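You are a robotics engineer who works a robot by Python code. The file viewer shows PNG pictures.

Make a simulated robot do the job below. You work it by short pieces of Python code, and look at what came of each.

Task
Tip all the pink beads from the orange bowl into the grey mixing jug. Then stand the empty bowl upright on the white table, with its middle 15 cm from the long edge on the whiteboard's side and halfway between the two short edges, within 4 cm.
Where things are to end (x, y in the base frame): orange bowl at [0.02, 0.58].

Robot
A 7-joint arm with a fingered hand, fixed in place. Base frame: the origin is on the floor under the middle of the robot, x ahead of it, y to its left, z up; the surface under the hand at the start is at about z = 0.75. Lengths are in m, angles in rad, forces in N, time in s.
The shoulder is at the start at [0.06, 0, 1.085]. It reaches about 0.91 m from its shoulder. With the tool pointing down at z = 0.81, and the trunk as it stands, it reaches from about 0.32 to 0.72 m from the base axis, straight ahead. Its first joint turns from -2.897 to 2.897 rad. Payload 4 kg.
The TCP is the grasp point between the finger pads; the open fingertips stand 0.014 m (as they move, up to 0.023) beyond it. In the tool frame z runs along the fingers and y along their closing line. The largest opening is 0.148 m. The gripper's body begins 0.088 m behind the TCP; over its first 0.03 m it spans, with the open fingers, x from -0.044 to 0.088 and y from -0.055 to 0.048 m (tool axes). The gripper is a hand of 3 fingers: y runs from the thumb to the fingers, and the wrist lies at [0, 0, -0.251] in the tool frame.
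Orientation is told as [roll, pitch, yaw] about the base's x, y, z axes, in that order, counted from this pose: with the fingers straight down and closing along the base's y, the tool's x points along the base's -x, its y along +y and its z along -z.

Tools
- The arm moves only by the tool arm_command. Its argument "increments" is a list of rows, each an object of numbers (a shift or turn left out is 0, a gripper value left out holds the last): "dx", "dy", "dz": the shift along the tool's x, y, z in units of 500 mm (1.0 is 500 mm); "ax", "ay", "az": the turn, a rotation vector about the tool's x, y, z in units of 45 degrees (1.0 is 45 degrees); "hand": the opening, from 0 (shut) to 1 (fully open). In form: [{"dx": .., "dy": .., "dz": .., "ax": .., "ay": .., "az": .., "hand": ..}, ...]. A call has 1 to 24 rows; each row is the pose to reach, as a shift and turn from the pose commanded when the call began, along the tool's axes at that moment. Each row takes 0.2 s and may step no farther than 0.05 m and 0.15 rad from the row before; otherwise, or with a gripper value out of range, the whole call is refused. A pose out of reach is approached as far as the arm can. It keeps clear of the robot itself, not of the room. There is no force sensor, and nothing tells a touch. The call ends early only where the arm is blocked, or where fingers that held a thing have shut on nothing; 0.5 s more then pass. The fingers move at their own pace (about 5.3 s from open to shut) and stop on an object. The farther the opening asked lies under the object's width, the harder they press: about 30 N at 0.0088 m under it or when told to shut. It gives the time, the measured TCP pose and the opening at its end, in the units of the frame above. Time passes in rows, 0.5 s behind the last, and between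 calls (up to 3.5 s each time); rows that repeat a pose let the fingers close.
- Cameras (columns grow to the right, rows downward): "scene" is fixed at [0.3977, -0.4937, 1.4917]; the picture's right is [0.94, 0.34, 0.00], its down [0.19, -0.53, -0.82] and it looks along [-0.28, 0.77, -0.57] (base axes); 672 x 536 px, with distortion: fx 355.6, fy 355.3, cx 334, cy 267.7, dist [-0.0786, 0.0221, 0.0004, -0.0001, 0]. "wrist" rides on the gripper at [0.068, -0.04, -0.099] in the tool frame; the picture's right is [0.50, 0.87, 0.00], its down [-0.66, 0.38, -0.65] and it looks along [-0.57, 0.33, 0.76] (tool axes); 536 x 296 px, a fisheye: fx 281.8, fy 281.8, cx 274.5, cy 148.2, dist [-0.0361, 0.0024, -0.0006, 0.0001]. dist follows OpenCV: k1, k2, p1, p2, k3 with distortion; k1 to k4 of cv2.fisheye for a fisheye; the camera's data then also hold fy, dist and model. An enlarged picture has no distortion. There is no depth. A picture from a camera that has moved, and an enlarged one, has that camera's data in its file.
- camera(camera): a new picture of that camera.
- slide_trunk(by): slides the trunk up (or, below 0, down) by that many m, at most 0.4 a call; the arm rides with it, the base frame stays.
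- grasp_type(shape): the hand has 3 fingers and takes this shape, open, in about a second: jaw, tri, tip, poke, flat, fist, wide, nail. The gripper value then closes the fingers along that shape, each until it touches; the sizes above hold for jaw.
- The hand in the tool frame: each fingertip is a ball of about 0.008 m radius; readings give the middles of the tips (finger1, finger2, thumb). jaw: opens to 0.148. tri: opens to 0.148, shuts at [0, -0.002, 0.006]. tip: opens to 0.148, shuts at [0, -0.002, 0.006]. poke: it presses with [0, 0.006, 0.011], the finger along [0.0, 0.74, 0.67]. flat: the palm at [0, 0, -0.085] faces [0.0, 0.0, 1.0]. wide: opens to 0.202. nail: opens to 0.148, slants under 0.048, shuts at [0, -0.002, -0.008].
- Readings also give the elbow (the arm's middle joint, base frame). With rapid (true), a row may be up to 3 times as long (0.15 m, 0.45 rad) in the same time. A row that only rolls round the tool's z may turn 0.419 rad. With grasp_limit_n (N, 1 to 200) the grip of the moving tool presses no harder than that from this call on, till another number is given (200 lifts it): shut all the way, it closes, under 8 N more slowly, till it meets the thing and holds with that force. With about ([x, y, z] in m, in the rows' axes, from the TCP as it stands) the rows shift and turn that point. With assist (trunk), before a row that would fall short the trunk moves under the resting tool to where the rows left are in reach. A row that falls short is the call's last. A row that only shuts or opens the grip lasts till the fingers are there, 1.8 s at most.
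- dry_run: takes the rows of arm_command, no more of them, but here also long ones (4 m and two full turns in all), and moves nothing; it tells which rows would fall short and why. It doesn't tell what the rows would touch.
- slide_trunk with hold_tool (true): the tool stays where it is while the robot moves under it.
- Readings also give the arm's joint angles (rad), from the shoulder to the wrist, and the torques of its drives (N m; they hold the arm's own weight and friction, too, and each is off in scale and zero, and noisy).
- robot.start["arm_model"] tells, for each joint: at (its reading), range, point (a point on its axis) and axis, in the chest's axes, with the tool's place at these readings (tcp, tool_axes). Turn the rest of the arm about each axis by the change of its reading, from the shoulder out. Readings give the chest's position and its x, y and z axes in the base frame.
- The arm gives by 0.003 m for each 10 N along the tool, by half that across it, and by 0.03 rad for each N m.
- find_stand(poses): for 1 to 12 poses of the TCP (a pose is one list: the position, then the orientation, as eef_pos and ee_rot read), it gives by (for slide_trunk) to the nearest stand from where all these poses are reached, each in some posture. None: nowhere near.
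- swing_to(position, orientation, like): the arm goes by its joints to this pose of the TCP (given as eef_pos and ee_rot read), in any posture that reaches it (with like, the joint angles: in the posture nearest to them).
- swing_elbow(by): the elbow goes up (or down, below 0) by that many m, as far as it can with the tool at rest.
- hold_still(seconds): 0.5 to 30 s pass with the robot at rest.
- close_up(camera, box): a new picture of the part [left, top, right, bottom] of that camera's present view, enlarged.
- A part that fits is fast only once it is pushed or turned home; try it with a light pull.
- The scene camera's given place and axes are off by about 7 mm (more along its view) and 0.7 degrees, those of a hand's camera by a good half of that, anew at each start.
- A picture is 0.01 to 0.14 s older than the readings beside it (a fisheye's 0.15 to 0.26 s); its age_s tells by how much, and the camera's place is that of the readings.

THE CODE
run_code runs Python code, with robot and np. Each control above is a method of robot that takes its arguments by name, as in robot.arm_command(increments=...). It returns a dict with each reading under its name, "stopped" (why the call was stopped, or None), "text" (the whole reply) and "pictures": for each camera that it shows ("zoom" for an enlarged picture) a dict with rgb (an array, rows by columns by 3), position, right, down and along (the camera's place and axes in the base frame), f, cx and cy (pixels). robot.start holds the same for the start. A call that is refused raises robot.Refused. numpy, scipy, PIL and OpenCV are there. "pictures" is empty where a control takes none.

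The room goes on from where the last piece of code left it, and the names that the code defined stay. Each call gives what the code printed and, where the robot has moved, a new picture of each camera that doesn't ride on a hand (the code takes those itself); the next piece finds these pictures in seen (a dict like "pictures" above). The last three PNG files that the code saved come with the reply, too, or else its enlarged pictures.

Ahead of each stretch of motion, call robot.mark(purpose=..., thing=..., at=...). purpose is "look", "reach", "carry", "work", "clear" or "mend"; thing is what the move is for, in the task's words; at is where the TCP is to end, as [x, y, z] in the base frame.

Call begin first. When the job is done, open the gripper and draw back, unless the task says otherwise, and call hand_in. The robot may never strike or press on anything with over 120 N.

Request:
begin()

```text
The code runs in /workdir/runs/start0.
t: 0.0
eef_pos: [0.0003, 0.4112, 1.1915]
ee_rot: [-0.001, -0.001, 0.001]
opening: 0.1479
shape: jaw
fingertips: [[0.0711, 0.0402, 0.0058], [-0.0707, 0.0407, 0.0052], [-0.0002, -0.0825, 0.0056]]
joint angles: [-1.696, 0.166, 0.021, 1.421, -0.003, 1.557, 0.147]
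joint torques: [-0.2, -9.59, 0.57, -6.47, 0.04, 0.05, -0.05]
elbow: [0.0474, 0.0894, 1.4111]
trunk travel left (down, up): [-0.52, 0.07]
chest position: [0.0003, -0.0005, 1.0861]
chest axes: [[1.0, 0.0, 0.0001], [0.0, 1.0, -0.0002], [-0.0001, 0.0002, 1.0]]
at 0 s; pictures: scene
```

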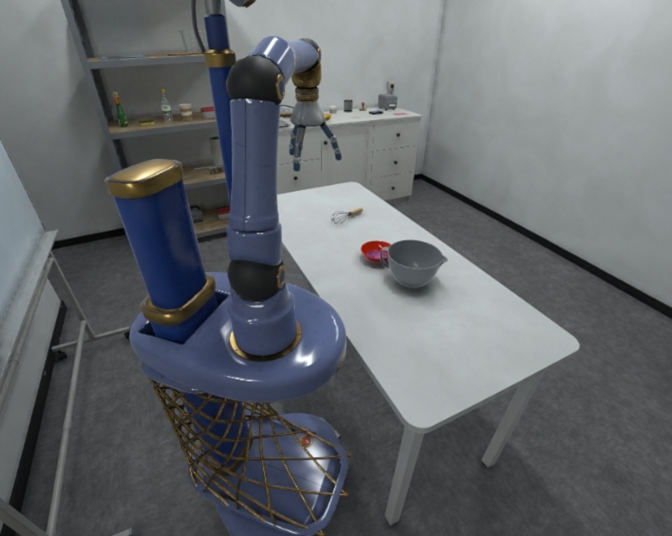

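```python
print(robot.start.keys())
print(robot.start["arm_model"])
p=robot.start["pictures"]["scene"]
print({k:v for k,v in p.items() if k!='rgb'})
from PIL import Image
z=robot.close_up(camera="scene",box=[345,215,465,311])
print(z['text'])
z1=z['pictures']['zoom']
print({k:v for k,v in z1.items() if k!='rgb'}, z1['rgb'].shape)
Image.fromarray(z1['rgb']).save('z1.png')
w=robot.camera(camera="wrist")
w1=w['pictures']['wrist']
print({k:v for k,v in w1.items() if k!='rgb'})
Image.fromarray(w1['rgb']).resize((1072,592)).save('w1.png')
Image.fromarray(p['rgb']).resize((1344,1072),Image.LANCZOS).save('s0.png')
```

```text
dict_keys(['stopped', 'text', 't', 'eef_pos', 'ee_rot', 'opening', 'shape', 'fingertips', 'joint angles', 'joint torques', 'elbow', 'trunk travel left (down, up)', 'chest position', 'chest axes', 'pictures', 'arm_model'])
{'at': [-1.69716, 0.16546, 0.02007, 1.41983, -0.00332, 1.55614, 0.14608], 'range': [[-2.86234, 2.86234], [-1.46608, 2.05949], [-2.56563, 2.56563], [0.03491, 2.56563], [-2.86234, 2.86234], [-2.00713, 2.00713], [-3.00197, 3.00197]], 'point': [[0.0601, -0.0001, -0.1617], [0.0601, -0.0002, 0.0002], [0.058, 0.0163, 0.0998], [0.0478, 0.0904, 0.3262], [0.0328, 0.1933, 0.3612], [0.0008, 0.4109, 0.3581], [0.0008, 0.4109, 0.2881]], 'axis': [[-0.0001, 0.0002, -1.0], [-0.992, -0.126, 0.0], [-0.0207, 0.1633, 0.9864], [-0.9893, -0.1456, 0.0033], [-0.1457, 0.9892, -0.0144], [-0.9893, -0.1457, 0.0], [0.0, 0.0002, -1.0]], 'slides': [False, False, False, False, False, False, False], 'tcp': [0.0008, 0.4109, 0.1074], 'tool_axes': [[-1.0, -0.0001, 0.0], [-0.0001, 1.0, 0.0002], [0.0, 0.0002, -1.0]]}
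{'position': array([ 0.3977, -0.4937,  1.4917]), 'right': array([0.9405, 0.3398, 0.    ]), 'down': array([ 0.1931, -0.5345, -0.8228]), 'along': array([-0.2796,  0.7739, -0.5683]), 'f': 355.6, 'cx': 334.0, 'cy': 267.7, 'fy': 355.3, 'dist': array([-0.0786,  0.0221,  0.0004, -0.0001,  0.    ]), 'model': 'radial', 'age_s': 0.092}
5.53 times; it has an f, cx and cy of its own
{'position': array([ 0.3977, -0.4937,  1.4917]), 'right': array([0.9405, 0.3398, 0.    ]), 'down': array([ 0.1931, -0.5345, -0.8228]), 'along': array([-0.2796,  0.7739, -0.5683]), 'f': 1964.8, 'cx': -61.0, 'cy': 295.3, 'age_s': 0.092} (538, 672, 3)
{'position': array([-0.0678,  0.3728,  1.2921]), 'right': array([-5.007e-01,  8.656e-01, -2.000e-04]), 'down': array([0.6545, 0.3787, 0.6544]), 'along': array([ 0.5665,  0.3276, -0.7561]), 'f': 281.8, 'cx': 274.5, 'cy': 148.2, 'fy': 281.8, 'dist': array([-0.0361,  0.0024, -0.0006,  0.0001]), 'model': 'fisheye', 'age_s': 0.248}
at 0 s; pictures: z1.png, w1.png, s0.png
```

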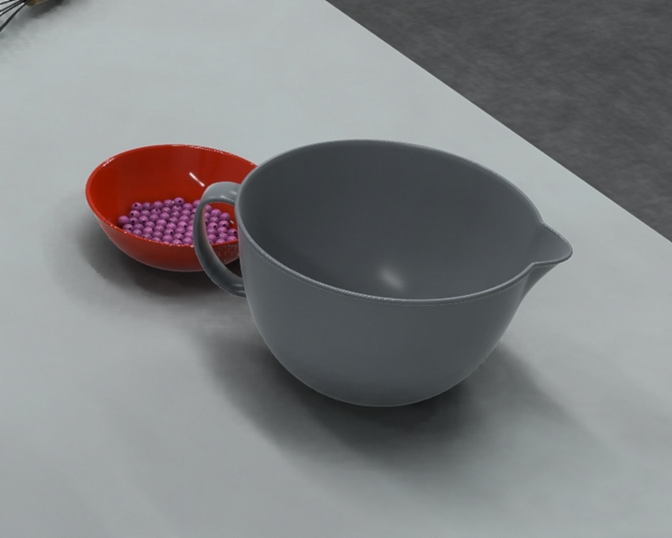

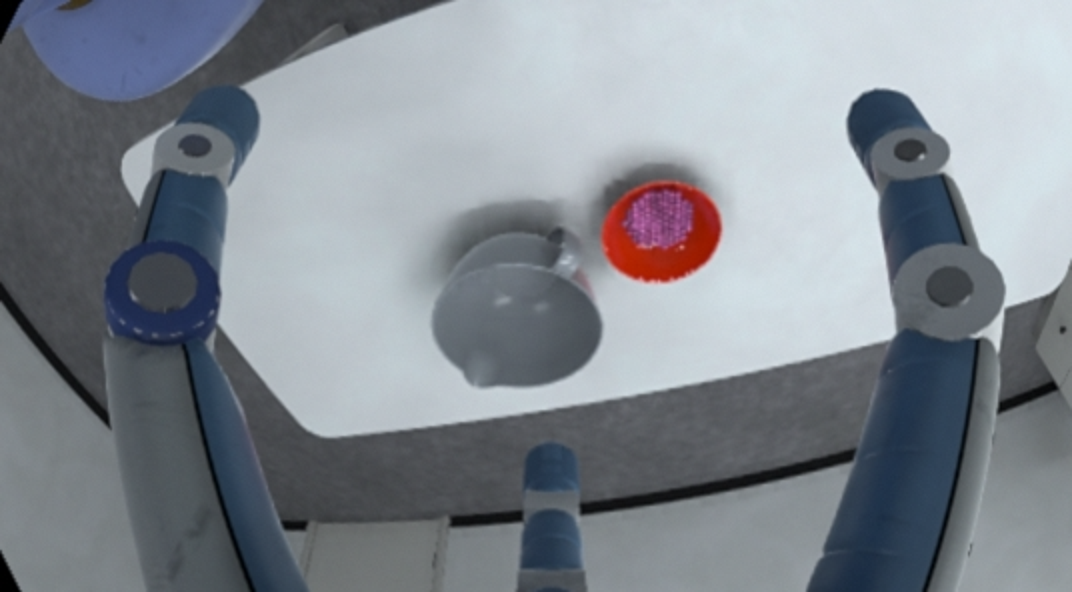

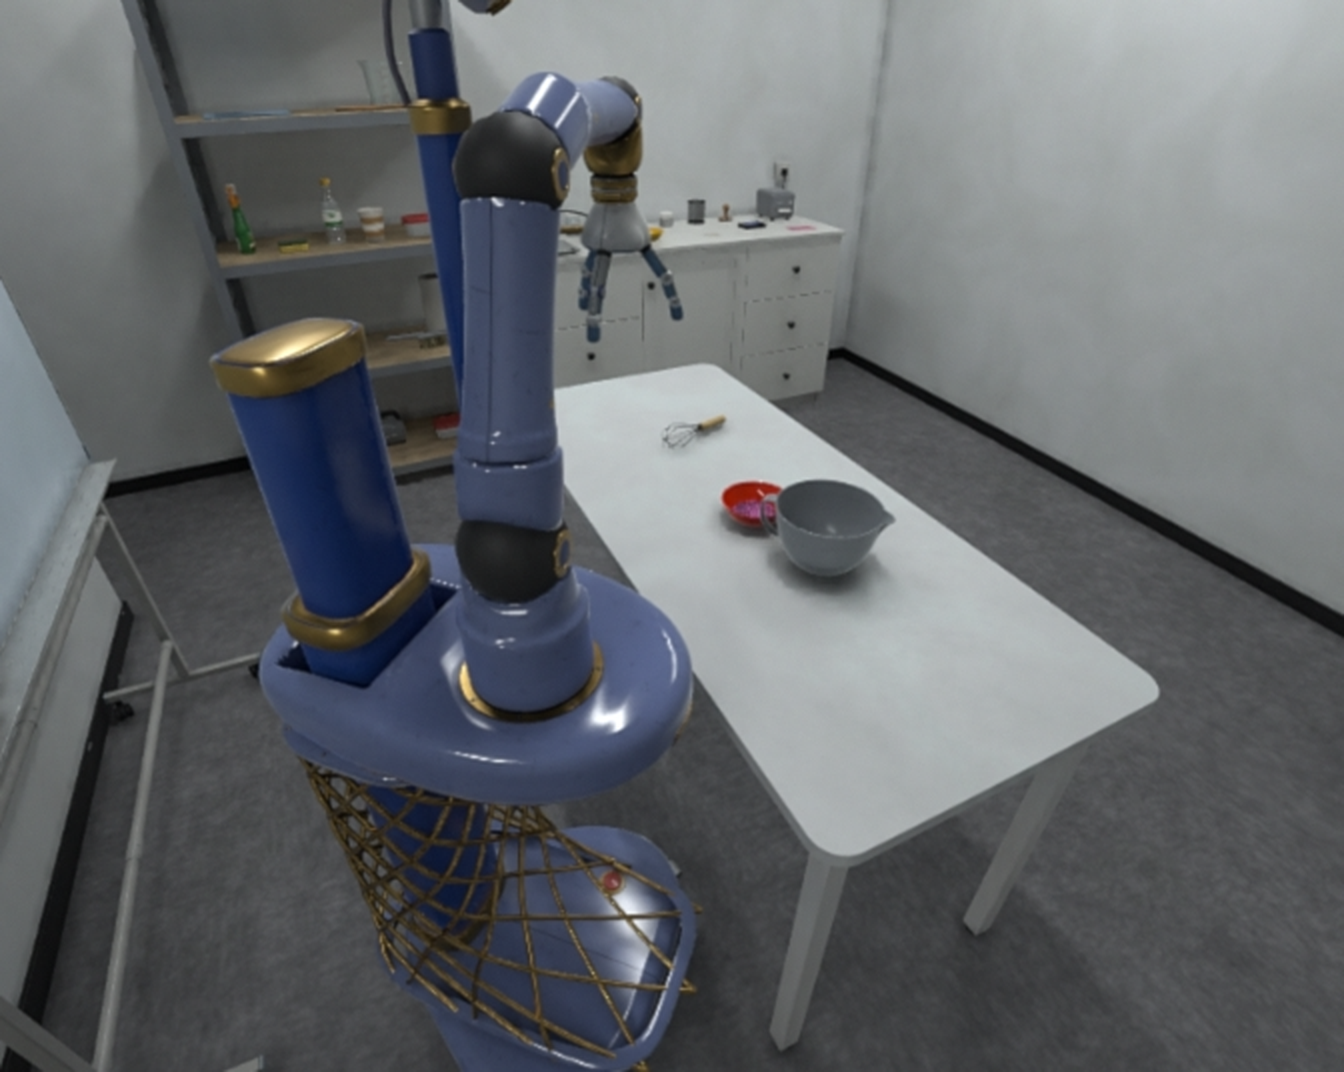

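```python
import cv2
def ray(c,u,v):
    f=c['f']; fy=c.get('fy',f)
    K=np.array([[f,0,c['cx']],[0,fy,c['cy']],[0,0,1.]])
    pt=np.array([[[u,v]]],float)
    m=c.get('model')
    if m=='fisheye': x,y=cv2.fisheye.undistortPoints(pt,K,np.array(c['dist']))[0,0]
    elif m=='radial': x,y=cv2.undistortPoints(pt,K,np.array(c['dist']))[0,0]
    else: x,y=(u-c['cx'])/f,(v-c['cy'])/fy
    d=x*np.array(c['right'])+y*np.array(c['down'])+np.array(c['along'])
    return d/np.linalg.norm(d)
def onz(c,u,v,z):
    d=ray(c,u,v); o=np.array(c['position']); return o+d*(z-o[2])/d[2]
def proj(c,P):
    P=np.atleast_2d(P)-np.array(c['position'])
    Q=np.stack([P@c['right'],P@c['down'],P@c['along']],1)
    f=c['f']; fy=c.get('fy',f)
    K=np.array([[f,0,c['cx']],[0,fy,c['cy']],[0,0,1.]])
    m=c.get('model')
    if m=='fisheye': return cv2.fisheye.projectPoints(Q[None],np.zeros(3),np.zeros(3),K,np.array(c['dist']))[0][0]
    if m=='radial': return cv2.projectPoints(Q,np.zeros(3),np.zeros(3),K,np.array(c['dist']))[0][:,0]
    return np.stack([Q[:,0]/Q[:,2]*f+c['cx'],Q[:,1]/Q[:,2]*fy+c['cy']],1)
S=robot.start['pictures']['scene']
for uv in [(418,430),(581,346),(356,181),(282,194),(283,244),(347,338)]:
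    print(uv,onz(S,*uv,0.75))
for uv in [(60,80),(157,219),(228,0),(534,142)]:
    print(uv,onz(w1,*uv,0.75))
z=robot.close_up(camera="wrist",box=[285,75,375,150]); z2=z['pictures']['zoom']; print(z['text'],z2['rgb'].shape)
Image.fromarray(z2['rgb']).save('z2.png')
z=robot.close_up(camera="wrist",box=[200,100,320,205]); z3=z['pictures']['zoom']; print(z['text'],z3['rgb'].shape)
Image.fromarray(z3['rgb']).save('z3.png')
z=robot.close_up(camera="scene",box=[352,230,402,275]); z4=z['pictures']['zoom']; print(z['text'],z4['rgb'].shape)
Image.fromarray(z4['rgb']).save('z4.png')
for c in (z2,z3,z4): print({k:v for k,v in c.items() if k!='rgb'})
```

```text
(418, 430) [ 0.4265315  -0.02073824  0.75      ]
(581, 346) [0.83254536 0.3856197  0.75      ]
(356, 181) [-0.14568332  1.38079102  0.75      ]
(282, 194) [-0.45876647  1.06817834  0.75      ]
(283, 244) [-0.22025556  0.60563162  0.75      ]
(347, 338) [0.18804877 0.19600571 0.75      ]
(60, 80) [ 0.41633154 -0.00534934  0.75      ]
(157, 219) [0.85207913 0.4064123  0.75      ]
(228, 0) [0.06035683 0.3448306  0.75      ]
(534, 142) [-0.17667247  1.43619     0.75      ]
5.47 times; it has an f, cx and cy of its own (536, 536, 3)
4.31 times; it has an f, cx and cy of its own (536, 536, 3)
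11.89 times; it has an f, cx and cy of its own (538, 672, 3)
{'position': array([-0.0678,  0.3728,  1.2921]), 'right': array([-5.007e-01,  8.656e-01, -2.000e-04]), 'down': array([0.6545, 0.3787, 0.6544]), 'along': array([ 0.5665,  0.3276, -0.7561]), 'f': 1542.3, 'cx': -57.8, 'cy': 479.0, 'age_s': 0.248}
{'position': array([-0.0678,  0.3728,  1.2921]), 'right': array([-5.007e-01,  8.656e-01, -2.000e-04]), 'down': array([0.6545, 0.3787, 0.6544]), 'along': array([ 0.5665,  0.3276, -0.7561]), 'f': 1214.4, 'cx': 334.7, 'cy': 248.1, 'age_s': 0.248}
{'position': array([ 0.3977, -0.4937,  1.4917]), 'right': array([0.9405, 0.3398, 0.    ]), 'down': array([ 0.1931, -0.5345, -0.8228]), 'along': array([-0.2796,  0.7739, -0.5683]), 'f': 4229.7, 'cx': -177.5, 'cy': 450.9, 'age_s': 0.092}
at 0 s; pictures: z2.png, z3.png, z4.png
```

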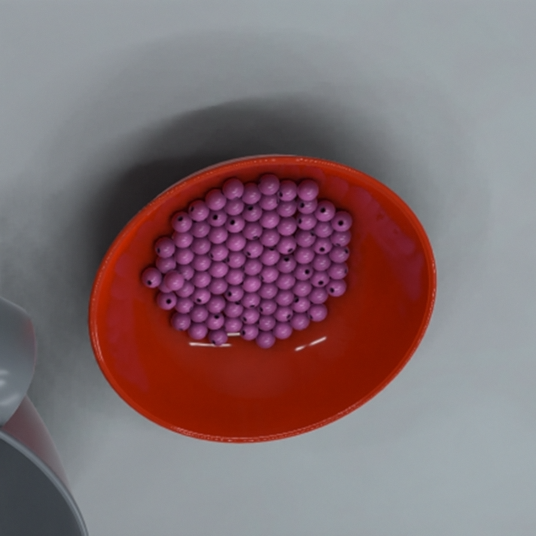

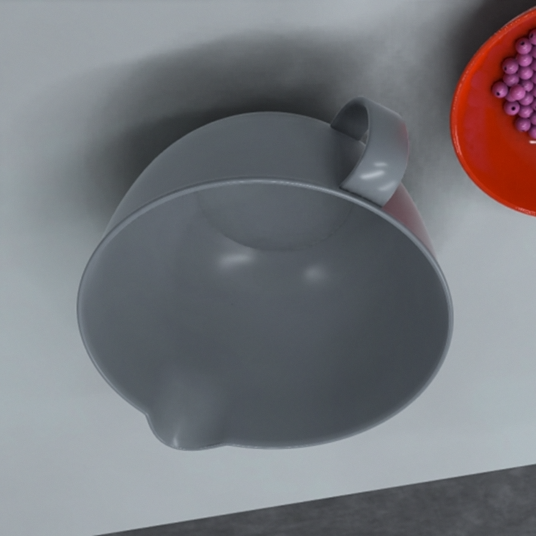

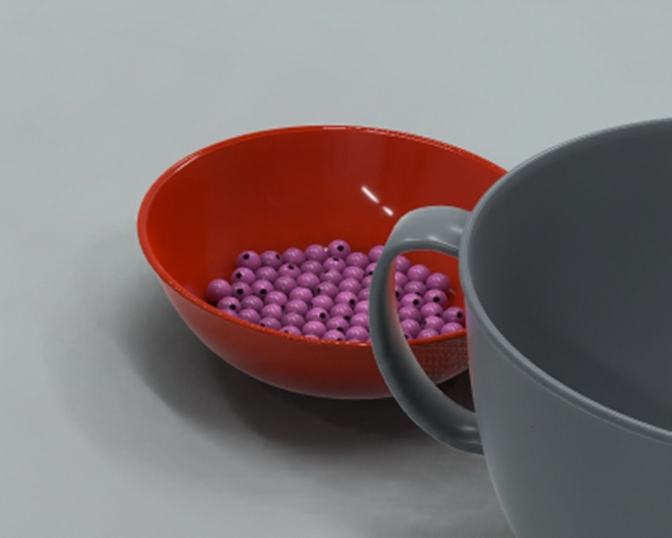

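```python
from scipy.optimize import least_squares
def fitc(obs,x0,zfix=None):
    def res(x):
        r=[]
        z=x[2] if zfix is None else zfix
        for c,pts in obs:
            for uv in pts:
                P=onz(c,*uv,z); r.append(np.hypot(P[0]-x[0],P[1]-x[1])-x[3])
        return np.array(r)
    s=least_squares(res,x0); 
    if zfix is not None: s.x[2]=zfix
    return s.x.round(4),np.std(s.fun).round(5)
bw=[(89,320),(104,265),(150,203),(210,169),(280,156),(340,166),(400,199),(428,238),(436,280),(418,342),(370,396),(300,432),(240,442),(180,433),(125,401),(98,362)]
bs=[(137,226),(150,190),(200,149),(260,131),(325,125),(400,132),(470,151),(150,264),(190,301),(250,328),(310,341),(360,345),(440,340)]
jw=[(77,310),(92,257),(140,210),(200,184),(260,177),(330,187),(400,222),(440,270),(453,320),(438,372),(390,417),(330,442),(275,448),(110,387),(86,350)]
js=[(235,207),(250,173),(300,148),(360,139),(420,146),(480,167),(525,197),(245,238),(290,275),(350,297),(410,304),(470,299),(510,284)]
print('bowl',fitc([(z2,bw),(z4,bs)],[.17,.6,.8,.06]))
print('jug',fitc([(z3,jw),(z1,js)],[.3,.5,.87,.1]))
for z in (.78,.79,.8,.81):
    print(fitc([(z2,bw)],[.17,.6,.8,.06],z),fitc([(z4,bs)],[.17,.6,.8,.06],z))
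for z in (.85,.86,.87,.88,.89):
    print(fitc([(z3,jw)],[.3,.5,.8,.06],z),fitc([(z1,js)],[.3,.5,.8,.06],z))
def tri(obs):
    A=np.zeros((3,3));b=np.zeros(3)
    for c,uv in obs:
        d=ray(c,*uv);M=np.eye(3)-np.outer(d,d);A+=M;b+=M@np.array(c['position'])
    P=np.linalg.solve(A,b)
    return P,[np.linalg.norm(np.cross(P-c['position'],ray(c,*uv))) for c,uv in obs]
print('spout',tri([(z3,(176,449)),(z1,(572,253))]))
print('handle top',tri([(z3,(366,195)),(z1,(240,193))]))
```

```text
bowl (array([0.1717, 0.6587, 0.7764, 0.07  ]), np.float64(0.00457))
jug (array([0.3191, 0.5552, 0.8513, 0.0943]), np.float64(0.00614))
(array([0.1741, 0.66  , 0.78  , 0.0686]), np.float64(0.00043)) (array([0.1636, 0.6492, 0.78  , 0.0673]), np.float64(0.00034))
(array([0.1694, 0.6544, 0.79  , 0.0672]), np.float64(0.00042)) (array([0.1669, 0.6331, 0.79  , 0.0663]), np.float64(0.00034))
(array([0.1647, 0.6488, 0.8   , 0.0659]), np.float64(0.00041)) (array([0.1702, 0.617 , 0.8   , 0.0654]), np.float64(0.00033))
(array([0.1599, 0.6432, 0.81  , 0.0645]), np.float64(0.0004)) (array([0.1735, 0.601 , 0.81  , 0.0644]), np.float64(0.00033))
(array([0.3269, 0.5605, 0.85  , 0.0956]), np.float64(0.00041)) (array([0.3104, 0.5521, 0.85  , 0.0929]), np.float64(0.00068))
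(array([0.318 , 0.5562, 0.86  , 0.0934]), np.float64(0.0004)) (array([0.3118, 0.5358, 0.86  , 0.0915]), np.float64(0.00067))
(array([0.3091, 0.552 , 0.87  , 0.0913]), np.float64(0.00039)) (array([0.3132, 0.5195, 0.87  , 0.09  ]), np.float64(0.00066))
(array([0.3001, 0.5477, 0.88  , 0.0891]), np.float64(0.00038)) (array([0.3145, 0.5032, 0.88  , 0.0886]), np.float64(0.00065))
(array([0.2912, 0.5435, 0.89  , 0.0869]), np.float64(0.00037)) (array([0.3159, 0.4869, 0.89  , 0.0871]), np.float64(0.00064))
spout (array([0.42360748, 0.55489466, 0.85376014]), [np.float64(0.0070400974463082425), np.float64(0.007040097446307934)])
handle top (array([0.22234733, 0.55653627, 0.85021256]), [np.float64(0.005311125708910723), np.float64(0.005311125708910522)])
at 0 s; pictures: none, as the robot has not moved
```

```python
from scipy.spatial.transform import Rotation as Rot
R0=np.diag([-1.,1,-1])
def Rm(rpy): return Rot.from_euler('xyz',rpy).as_matrix()@R0
st=robot.start
Rt=Rm(st['ee_rot']); tips=np.array(st['eef_pos'])+np.array(st['fingertips'])@Rt.T
print(tips, proj(S,tips), proj(w1,tips))
def zoom(cam,box,name=None,pts=None,sc=1):
    c=robot.close_up(camera=cam,box=box)['pictures']['zoom']
    if name: show(c,name,pts,sc)
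    return c
def show(c,name,pts=None,sc=1):
    im=np.ascontiguousarray(c['rgb']).copy()
    if sc!=1: im=cv2.resize(im,None,fx=sc,fy=sc,interpolation=cv2.INTER_CUBIC)
    if pts is not None:
        for u,v in proj(c,pts):
            if abs(u)<1e4 and abs(v)<1e4: cv2.circle(im,(int(round((u+.5)*sc-.5)),int(round((v+.5)*sc-.5))),2,(0,255,0),-1)
    Image.fromarray(im).save(name)
z5=zoom('scene',[265,90,370,174],'z5.png',tips,2)
show(w1,'w1.png',tips,2)
z6=zoom('scene',[320,175,420,255],'z6.png')
```

```text
[[-7.08342829e-02  4.51323066e-01  1.18558871e+00]
 [ 7.09644752e-02  4.51965464e-01  1.18633001e+00]
 [ 5.88022839e-04  3.28694688e-01  1.18598271e+00]] [[293.37145158 151.00472379]
 [338.96602007 155.5185285 ]
 [297.96467645 166.36785308]] [[431.37310485  53.5250984 ]
 [273.11489722 224.81556701]
 [112.37863405  55.52458169]]
at 0 s; pictures: z5.png, w1.png, z6.png
```

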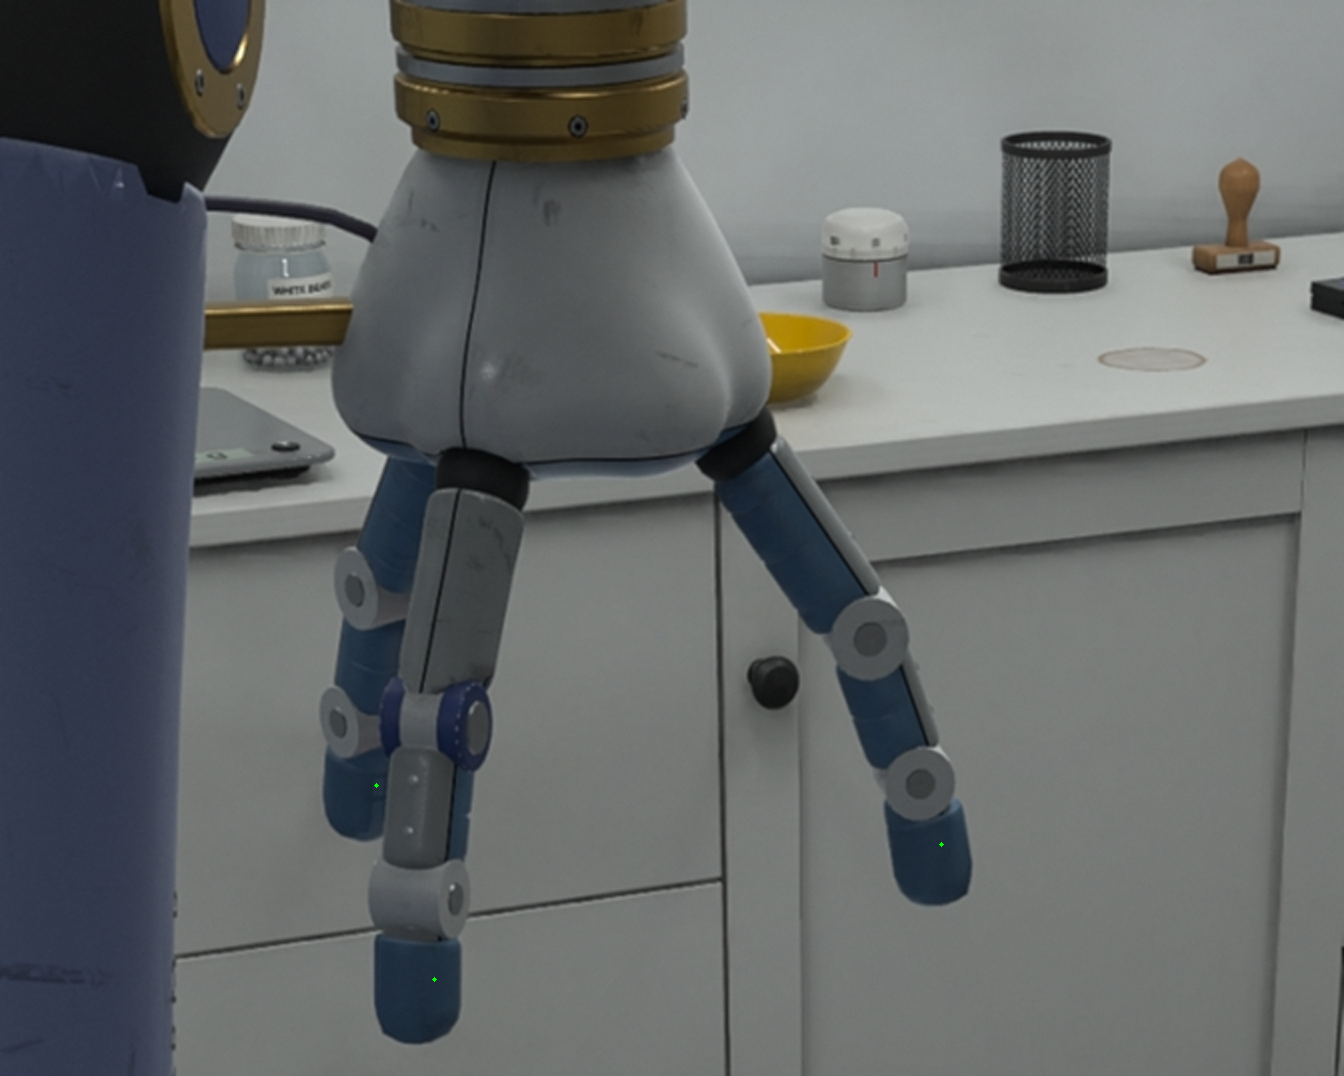

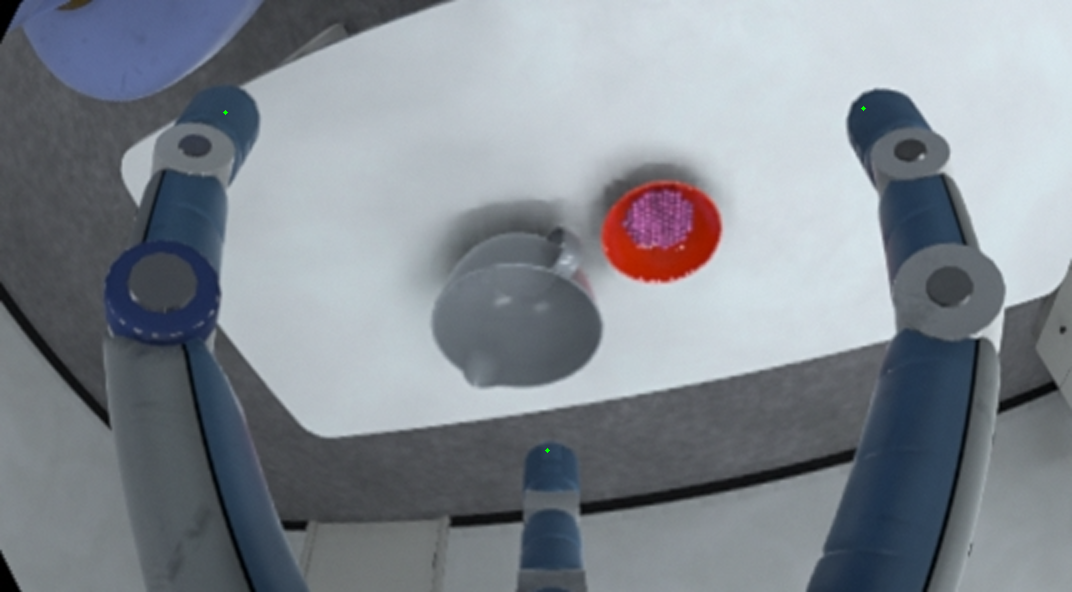

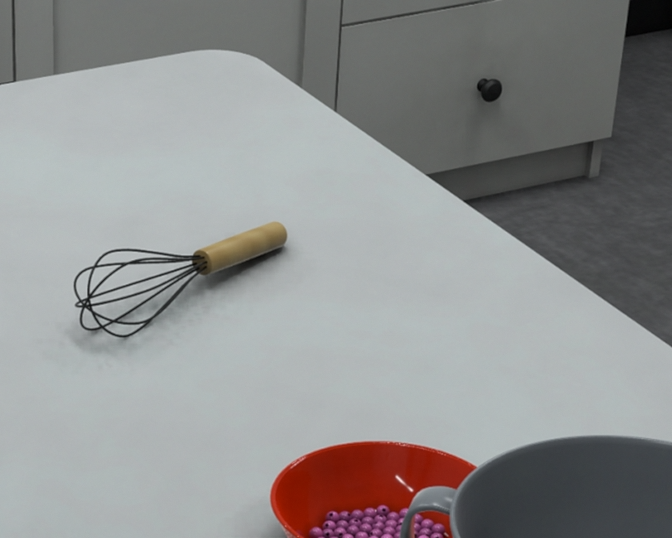

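```python
from scipy.ndimage import map_coordinates, gaussian_filter
def edgepts(c,p0,p1,n=8,w=4,sign=0):
    g=gaussian_filter(c['rgb'].astype(float).mean(2),0.7)
    p0=np.array(p0,float);p1=np.array(p1,float);d=(p1-p0)/np.linalg.norm(p1-p0);nn=np.array([-d[1],d[0]])
    out=[]
    for t in np.linspace(0,1,n):
        q=p0+(p1-p0)*t; s=np.arange(-w,w,.1)
        pr=np.mean([map_coordinates(g,[(q[1]+k*d[1]+s*nn[1]),(q[0]+k*d[0]+s*nn[0])],order=3,mode='nearest') for k in (-1,0,1)],0)
        i=np.argmax(np.abs(np.gradient(pr))); out.append(q+s[i]*nn)
    return np.array(out)
E={}
E['S_near']=np.vstack([edgepts(S,(284,246),(314,289),5,3),edgepts(S,(352,345),(402,416),6,3)])
E['S_far']=np.vstack([edgepts(S,(365,187),(460,254),6),edgepts(S,(460,254),(570,335),6)])
E['S_r']=edgepts(S,(436,424),(570,353),8,2.5)
E['S_l']=edgepts(S,(284,193),(345,182),6)
E['W_near']=edgepts(w1,(180,16),(222,2),4,3)
E['W_far']=np.vstack([edgepts(w1,(175,218),(290,203),6),edgepts(w1,(290,203),(440,171),6),edgepts(w1,(506,153),(520,149),2)])
E['W_r']=edgepts(w1,(112,170),(148,211),5)
for k,v in E.items():
    c=S if k[0]=='S' else w1
    P=np.array([onz(c,*uv,.75) for uv in v])
    a=(P[:,0]+P[:,1])/2**.5; b=(P[:,1]-P[:,0])/2**.5
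    print(k,'\n a',a.round(3),'\n b',b.round(3))
print((.02+.58)/2**.5,(.58-.02)/2**.5)
```

```text
S_near 
 a [0.274 0.274 0.274 0.274 0.274 0.275 0.274 0.275 0.275 0.274 0.275] 
 b [ 0.569  0.48   0.399  0.324  0.256 -0.024 -0.081 -0.134 -0.183 -0.229
 -0.271]
S_far 
 a [0.872 0.873 0.874 0.875 0.875 0.876 0.876 0.877 0.877 0.877 0.878 0.878] 
 b [ 0.975  0.778  0.609  0.462  0.332  0.217  0.217  0.097 -0.01  -0.106
 -0.192 -0.271]
S_r 
 a [0.333 0.389 0.449 0.512 0.579 0.65  0.725 0.807] 
 b [-0.321 -0.321 -0.321 -0.321 -0.321 -0.321 -0.321 -0.321]
S_l 
 a [0.445 0.515 0.585 0.657 0.732 0.809] 
 b [1.089 1.092 1.092 1.09  1.089 1.09 ]
W_near 
 a [0.284 0.285 0.285 0.285] 
 b [0.099 0.13  0.16  0.189]
W_far 
 a [0.891 0.892 0.892 0.893 0.894 0.894 0.894 0.894 0.895 0.895 0.897 0.897
 0.898 0.899] 
 b [-0.234 -0.139 -0.052  0.029  0.106  0.18   0.179  0.274  0.369  0.466
  0.567  0.676  0.974  1.054]
W_r 
 a [0.62  0.67  0.722 0.778 0.837] 
 b [-0.318 -0.318 -0.317 -0.318 -0.319]
0.42426406871192845 0.39597979746446654
at 0 s; pictures: none, as the robot has not moved
```

```python
def adj(c,d):
    # d: rotvec(3), shift(3) in the camera's own axes
    A=np.stack([c['right'],c['down'],c['along']],1)
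    A2=A@Rot.from_rotvec(d[:3]).as_matrix()
    o=dict(c); o['right'],o['down'],o['along']=A2.T; o['position']=np.array(c['position'])+A@d[3:6]
    return o
tipS=np.array([(360,803),(934,870),(417,1004)])/2
tipW=np.array([(880,120),(551,468),(228,117)])/2
def res(x,full=False):
    ds,dw=x[:6],x[6:12]; bowl=x[12:16]; jug=x[16:20]; zt,th,a0,a1,b0,b1=x[20:26]
    r=[ds[:3]/.008,ds[3:]/np.array([.005,.005,.009]),dw[:3]/.005,dw[3:]/.003,[(zt-.75)/.01]]
    for c,d,pts,o in ((z2,dw,bw,bowl),(z4,ds,bs,bowl),(z3,dw,jw,jug),(z1,ds,js,jug)):
        cc=adj(c,d); P=np.array([onz(cc,*uv,o[2]) for uv in pts]); r.append((np.hypot(*(P[:,:2]-o[:2]).T)-o[3])/.0012)
    ua=np.array([np.cos(th),np.sin(th),0]);ub=np.array([-np.sin(th),np.cos(th),0])
    for k,v in E.items():
        cc=adj(S,ds) if k[0]=='S' else adj(w1,dw)
        P=np.array([onz(cc,*uv,zt) for uv in v])
        n=k[2:]
        r.append(({'near':P@ua-a0,'far':P@ua-a1,'r':P@ub-b0,'l':P@ub-b1}[n])/.003)
    r.append(((proj(adj(z5,ds),tips)-tipS)/4).ravel())
    r.append(((proj(adj(w1,dw),tips)-tipW)/4).ravel())
    return r if full else np.concatenate(r)
x0=np.r_[np.zeros(12),.17,.65,.79,.066,.31,.55,.86,.092,.75,np.pi/4,.275,.875,-.32,1.09]
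s=least_squares(res,x0,x_scale=.01,diff_step=None)
np.set_printoptions(precision=4,suppress=True,linewidth=160)
sd=np.sqrt(np.diag(np.linalg.inv(s.jac.T@s.jac)))
for a,b in ((0,6),(6,12),(12,16),(16,20),(20,26)): print(s.x[a:b],sd[a:b])
print([np.round(np.sqrt(np.mean(np.square(q))),2) for q in res(s.x,True)])
DS,DW=s.x[:6],s.x[6:12]; BOWL=s.x[12:16]; JUG=s.x[16:20]; ZT=s.x[20]
```

```text
[ 0.0014  0.0023  0.0019  0.0009 -0.005   0.0021] [0.0021 0.0032 0.003  0.0036 0.0027 0.0067]
[ 0.0009 -0.0001 -0.0013 -0.0024 -0.0044  0.002 ] [0.0026 0.004  0.0028 0.0013 0.0011 0.0015]
[0.167  0.6492 0.7883 0.0669] [0.002  0.0033 0.0035 0.0005]
[0.3137 0.5512 0.8586 0.0925] [0.0026 0.0028 0.003  0.0007]
[ 0.7488  0.7832  0.2815  0.8868 -0.3145  1.1102] [0.0047 0.0041 0.0019 0.0062 0.005  0.0115]
[np.float64(0.24), np.float64(0.61), np.float64(0.18), np.float64(1.03), np.float64(0.12), np.float64(0.36), np.float64(0.29), np.float64(0.49), np.float64(0.74), np.float64(0.1), np.float64(0.45), np.float64(0.05), np.float64(0.4), np.float64(0.25), np.float64(0.41), np.float64(0.16), np.float64(0.69), np.float64(0.59)]
at 0 s; pictures: none, as the robot has not moved
```

```python
from scipy.spatial.transform import Slerp
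from scipy.spatial import ConvexHull
sil=[(165,293),(185,325),(215,356),(260,383),(310,396),(350,399),(390,397),(440,383),(465,371)]
cc=adj(z4,DS)
# the largest radius at each depth that stays inside the silhouette
for dz in np.arange(0,0.05,.004):
    z=BOWL[2]-dz
    ctr=fitc([(cc,bs)],[.17,.6,.8,.06],BOWL[2])[0]
    print(round(dz,3),min(np.hypot(*(onz(cc,*uv,z)[:2]-ctr[:2])) for uv in sil).round(4))
print('handle out',tri([(adj(z3,DW),(390,150)),(adj(z1,DS),(196,225))]))
cmdP=np.array(st['eef_pos'],float); cmdR=Rm([0,0,0])
def rows_of(poses,P0=None,R0_=None,hands=None):
    P0=cmdP if P0 is None else P0; R0_=cmdR if R0_ is None else R0_
    rows=[]
    for i,(P,R) in enumerate(poses):
        d=R0_.T@(np.array(P)-P0)/.5; a=Rot.from_matrix(R0_.T@R).as_rotvec()/(np.pi/4)
        r=dict(dx=d[0],dy=d[1],dz=d[2],ax=a[0],ay=a[1],az=a[2]); r={k:float(v) for k,v in r.items()}
        if hands is not None and hands[i] is not None: r['hand']=float(hands[i])
        rows.append(r)
    return rows
def tiltR(yaw,t):
    # pour through the gap between finger2 and the thumb (base direction yaw-30 deg)
    a=yaw-np.radians(30); d=np.array([np.cos(a),np.sin(a),0]); ax=np.cross([0,0,1],d)
    return Rot.from_rotvec(ax*t).as_matrix()@Rm([0,0,yaw]),d
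yg=np.radians(-15)
for yp in np.radians([-15,-30,-45]):
    poses=[((.167,.649,.87),Rm([0,0,yg])),((.167,.649,.786),Rm([0,0,yg])),((.16,.655,.92),Rm([0,0,yg]))]
    for t in np.radians([0,30,60,80,100,110]):
        R,d=tiltR(yp,t); lip=np.r_[JUG[:2],.885]-.02*d
        poses.append((lip-R@np.array([-.866,-.5,0])*.067,R))
    poses.append(((.2,.6,.93),Rm([0,0,yp])));poses.append(((.02,.58,.786),Rm([0,0,yp])))
    print(robot.dry_run(increments=rows_of(poses))['text'])
```

```text
0.0 0.071
0.004 0.0674
0.008 0.0642
0.012 0.0615
0.016 0.0594
0.02 0.0579
0.024 0.055
0.028 0.052
0.032 0.0479
0.036 0.0424
0.04 0.0364
0.044 0.0305
0.048 0.0246
handle out (array([0.2011, 0.5539, 0.8319]), [np.float64(0.006600387473662374), np.float64(0.006600387473662493)])
would fall short: row 3 (row 3: the arm is stretched; short by 0.023 m and 0.0 rad; another posture of the arm reaches the last pose; with assist the robot looks for a place from which the rows are in reach)
fingertips at the last pose, as now bent (base frame): [[-0.038, 0.638, 0.781], [0.1, 0.601, 0.781], [-0.001, 0.501, 0.781]]
would fall short: row 3 (row 3: the arm is stretched; short by 0.023 m and 0.0 rad; another posture of the arm reaches the last pose; with assist the robot looks for a place from which the rows are in reach)
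fingertips at the last pose, as now bent (base frame): [[-0.021, 0.651, 0.781], [0.102, 0.58, 0.781], [-0.021, 0.509, 0.781]]
would fall short: row 3, 4 (row 3: the arm is stretched; short by 0.023 m and 0.0 rad; another posture of the arm reaches the last pose; with assist the robot looks for a place from which the rows are in reach)
fingertips at the last pose, as now bent (base frame): [[-0.001, 0.659, 0.781], [0.1, 0.559, 0.781], [-0.038, 0.522, 0.781]]
at 0 s; pictures: scene
```

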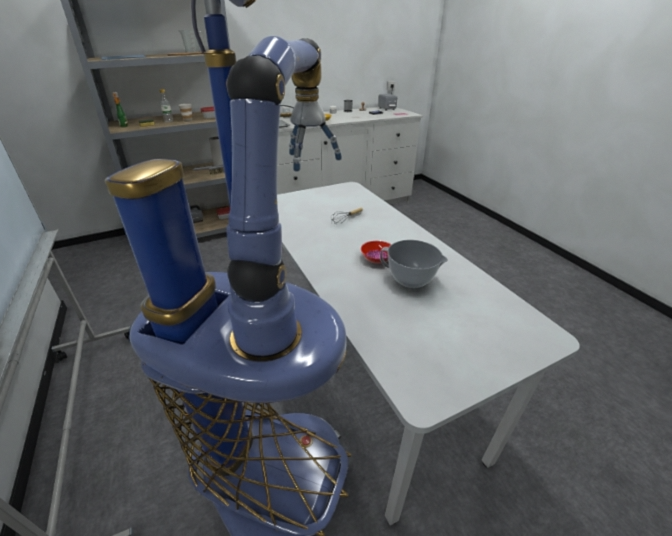

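```python
def smooth(n,ramp=.3):
    t=(np.arange(n*50)+.5)/(n*50); v=np.minimum(1,np.minimum(t,1-t)/ramp); v=np.sin(v*np.pi/2)**1.5
    s=np.cumsum(v); return (s/s[-1])[49::50]
def bez(pts,s):
    pts=[np.array(p,float) for p in pts]
    def f(u):
        q=pts
        while len(q)>1: q=[a*(1-u)+b*u for a,b in zip(q,q[1:])]
        return q[0]
    U=np.linspace(0,1,200); Q=np.array([f(u) for u in U]); L=np.r_[0,np.cumsum(np.linalg.norm(np.diff(Q,axis=0),axis=1))]
    return [f(np.interp(x*L[-1],L,U)) for x in s]
def slerp(Ra,Rb,s): return list(Slerp([0,1],Rot.from_matrix([Ra,Rb]))(np.clip(s,0,1)).as_matrix())
def steps(poses):
    ps=[(cmdP,cmdR)]+list(poses)
    return max(np.linalg.norm(np.array(a[0])-b[0]) for a,b in zip(ps,ps[1:])),max(Rot.from_matrix(a[1].T@b[1]).magnitude() for a,b in zip(ps,ps[1:]))
def go(poses,hands=None,**kw):
    global cmdP,cmdR,last
    last=robot.arm_command(increments=rows_of(poses,hands=hands),**kw)
    cmdP,cmdR=np.array(poses[-1][0],float),poses[-1][1]
    print(last['text']); print('stopped',last['stopped'],'err',np.array(last['eef_pos'])-cmdP,Rot.from_matrix(Rm(last['ee_rot'])@cmdR.T).as_rotvec())
    return last
u=np.array([.107,.649,0]);u/=np.linalg.norm(u)
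Rg=Rot.from_rotvec(np.cross([0,0,1],-u)*np.radians(3)).as_matrix()@Rm([0,0,yg])
print(Rg[:,2])
Pg=np.array([BOWL[0],BOWL[1],.786]); Ppre=Pg-Rg[:,2]*.05
s_=smooth(16)
poses=list(zip(bez([cmdP,[.10,.56,1.05],Ppre+[0,-.006,.12],Ppre],s_),slerp(cmdR,Rg,s_*1.2)))
print(steps(poses)); dr=robot.dry_run(increments=rows_of(poses)); print(dr['text'])
if 'would fall short' not in dr['text'] or 'no row' in dr['text']:
    robot.mark(purpose='reach',thing='orange bowl',at=Pg.tolist())
    go(poses,[1]*len(poses))
    w2=robot.camera(camera='wrist')['pictures']['wrist']
    def circ(o,n=36): 
        a=np.linspace(0,2*np.pi,n,endpoint=False); return np.stack([o[0]+o[3]*np.cos(a),o[1]+o[3]*np.sin(a),np.full(n,o[2])],1)
    def tipsof(r): return np.array(r['eef_pos'])+np.array(r['fingertips'])@Rm(r['ee_rot']).T
    r2=last
    show(adj(w2,DW),'w2.png',np.vstack([circ(BOWL),circ(JUG),tipsof(last)]),2)
    z7=zoom('scene',[335,185,455,281]); show(adj(z7,DS),'z7.png',np.vstack([circ(BOWL),circ(JUG),tipsof(last)]),2)
```

```text
[ 0.0085  0.0516 -0.9986]
(np.float64(0.04014211266497049), 0.027282932478807365)
every row is in reach
fingertips at the last pose, as now bent (base frame): [[0.109, 0.705, 0.833], [0.246, 0.668, 0.832], [0.146, 0.568, 0.826]]
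t: 3.6
eef_pos: [0.1671, 0.6477, 0.8358]
ee_rot: [0.049, 0.004, -0.26]
opening: 0.1479
shape: jaw
fingertips: [[0.0711, 0.0402, 0.0058], [-0.0707, 0.0407, 0.0052], [-0.0002, -0.0825, 0.0056]]
joint angles: [-1.419, 1.211, -0.03, 0.73, 0.03, 1.15, 0.087]
joint torques: [-0.27, -20.57, 0.29, -6.07, 0.03, -0.05, -0.05]
elbow: [0.1119, 0.3262, 1.1679]
joints allow a turn about the tool's z of: [3.142, -3.316]
trunk travel left (down, up): [-0.52, 0.07]
chest position: [0.0004, -0.0005, 1.0862]
chest axes: [[1.0, 0.0, 0.0], [0.0, 1.0, -0.0002], [0.0, 0.0002, 1.0]]
stopped None err [ 0.0006  0.001  -0.0001] [-0.0033 -0.0003  0.0017]
at 4 s; pictures: scene, w2.png, z7.png
```

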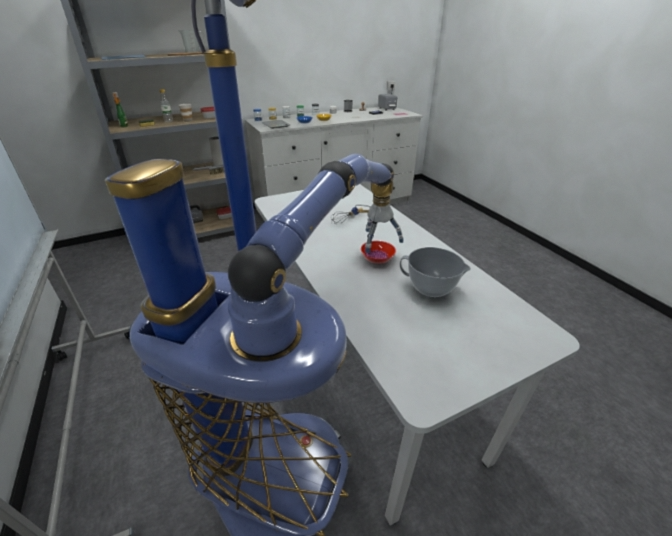

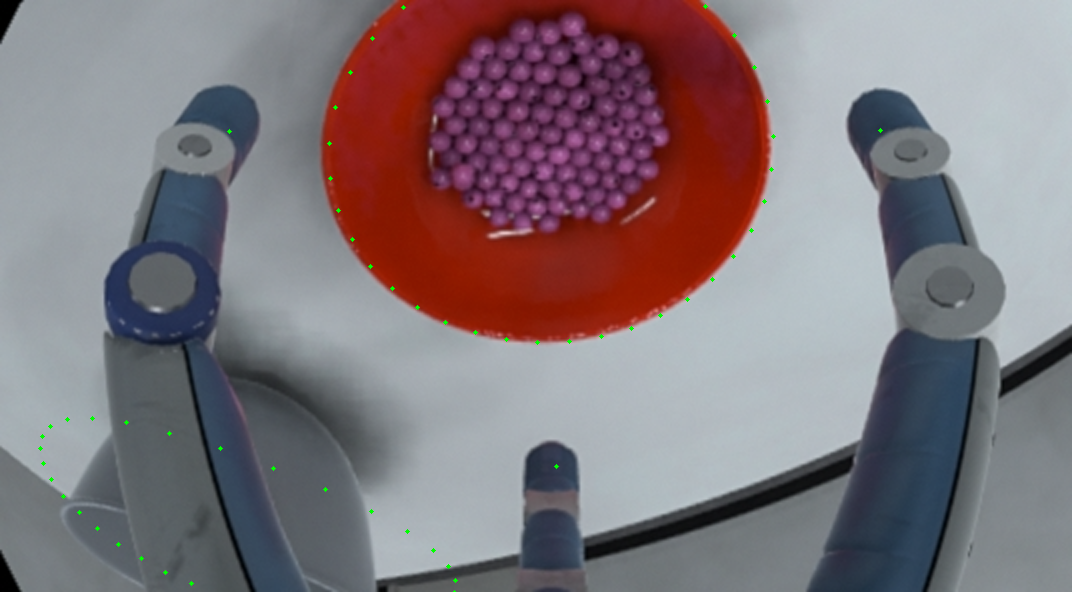

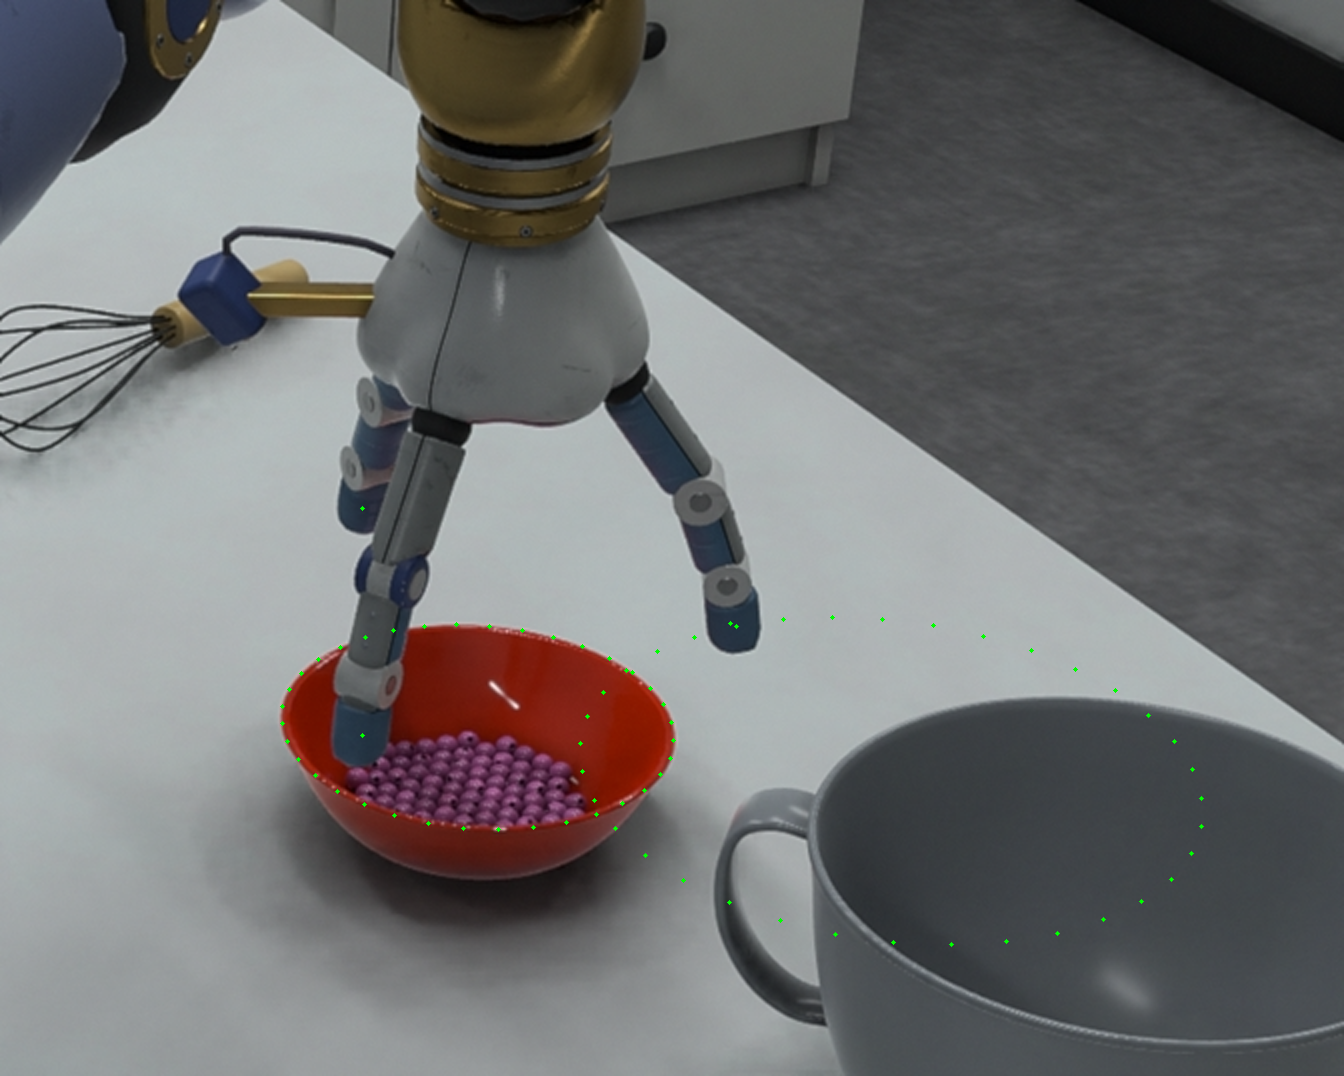

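```python
T=np.array(st['fingertips'])
rim=np.vstack([circ(JUG,200),[[.195,.555,.85],[.21,.555,.86]]])
print('nearest tip to old jug rim/handle',min(np.linalg.norm(rim-(P+R@t),axis=1).min() for P,R in poses for t in T))
z8=zoom('scene',[385,230,485,310],'z8.png')
z9=zoom('wrist',[150,0,400,185],'z9.png')
print({k:v for k,v in z9.items() if k!='rgb'})
```

```text
nearest tip to old jug rim/handle 0.042263332016845116
{'position': array([0.0896, 0.6226, 0.9343]), 'right': array([-0.2589,  0.9648,  0.0452]), 'down': array([0.7238, 0.1629, 0.6705]), 'along': array([ 0.6396,  0.2063, -0.7405]), 'f': 493.5, 'cx': 266.5, 'cy': 391.7, 'age_s': 0.236}
at 4 s; pictures: z8.png, z9.png
```

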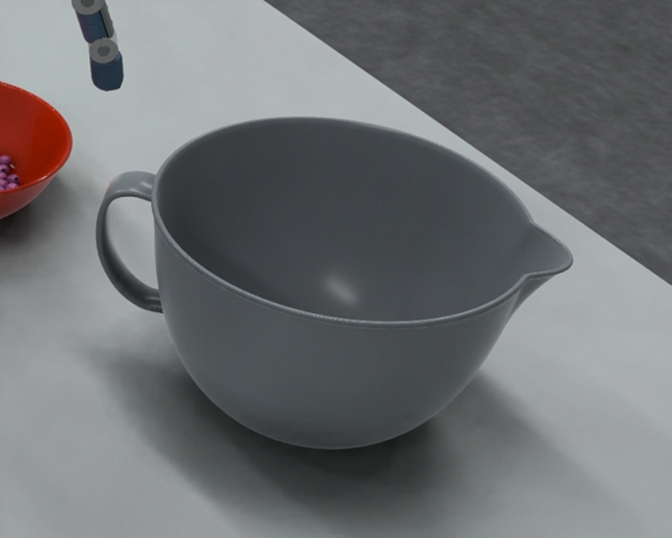

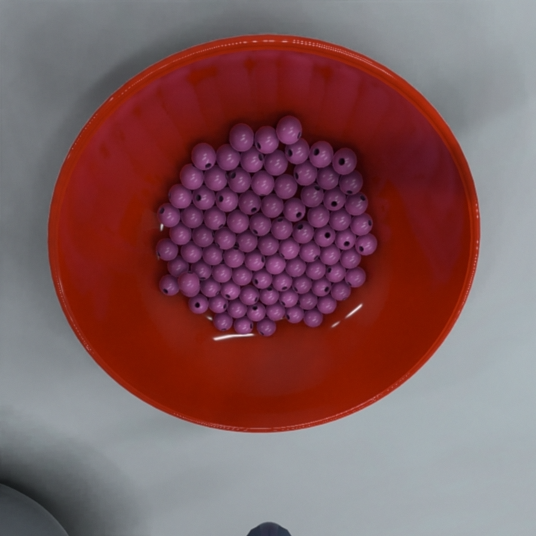

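```python
def redcontour(c,n=24):
    im=c['rgb'].astype(int); m=((im[...,0]-im[...,1]>35)).astype(np.uint8)
    m=cv2.morphologyEx(m,cv2.MORPH_CLOSE,np.ones((5,5)))
    cs,_=cv2.findContours(m,cv2.RETR_EXTERNAL,cv2.CHAIN_APPROX_NONE); k=max(cs,key=cv2.contourArea)[:,0]
    return k[np.linspace(0,len(k)-1,n,endpoint=False).astype(int)].astype(float)
bw2=redcontour(z9); bw1=redcontour(z2)
print(fitc([(adj(z9,DW),bw2),(adj(z2,DW),bw1)],BOWL))
print(fitc([(z9,bw2),(z2,bw1)],BOWL))
tips2=tipsof(r2); tipS2=np.array([(360,511),(733,628),(360,739)])/2
def res2(x):
    r=[res(x)]; o=x[12:16]
    cc=adj(z9,x[6:12]); P=np.array([onz(cc,*uv,o[2]) for uv in bw2]); r.append((np.hypot(*(P[:,:2]-o[:2]).T)-o[3])/.001)
    r.append(((proj(adj(z7,x[:6]),tips2)-tipS2)/2).ravel())
    return np.concatenate(r)
s2=least_squares(res2,s.x,x_scale=.01)
for a,b in ((0,6),(6,12),(12,16),(16,20),(20,26)): print(s2.x[a:b])
DS,DW=s2.x[:6],s2.x[6:12]; BOWL=s2.x[12:16]; JUG0=s2.x[16:20]; ZT=s2.x[20]
js2=[(151,198),(165,162),(220,128),(300,116),(380,126),(450,150),(510,190),(162,235),(210,278),(280,309),(370,326),(440,322),(495,303)]
print('jug old (scene only)',fitc([(adj(z1,DS),js)],JUG0,JUG0[2]))
JUG=fitc([(adj(z8,DS),js2)],JUG0,JUG0[2])[0]; print('jug new',JUG)
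show(adj(w2,DW),'w2.png',np.vstack([circ(BOWL),circ(JUG),tips2]),2)
```

```text
(array([0.166 , 0.6478, 0.7901, 0.067 ]), np.float64(0.00039))
(array([0.1669, 0.6506, 0.7955, 0.0668]), np.float64(0.00061))
[ 0.0016  0.0021  0.0018  0.0012 -0.0063  0.0065]
[ 0.0016 -0.0012 -0.0015 -0.002  -0.0037  0.0026]
[0.1663 0.6477 0.7906 0.0665]
[0.3125 0.5504 0.8604 0.0921]
[ 0.7514  0.7835  0.2816  0.8837 -0.3121  1.1057]
jug old (scene only) (array([0.3118, 0.55  , 0.8604, 0.092 ]), np.float64(0.00073))
jug new [0.386  0.5239 0.8604 0.0919]
at 4 s; pictures: w2.png
```

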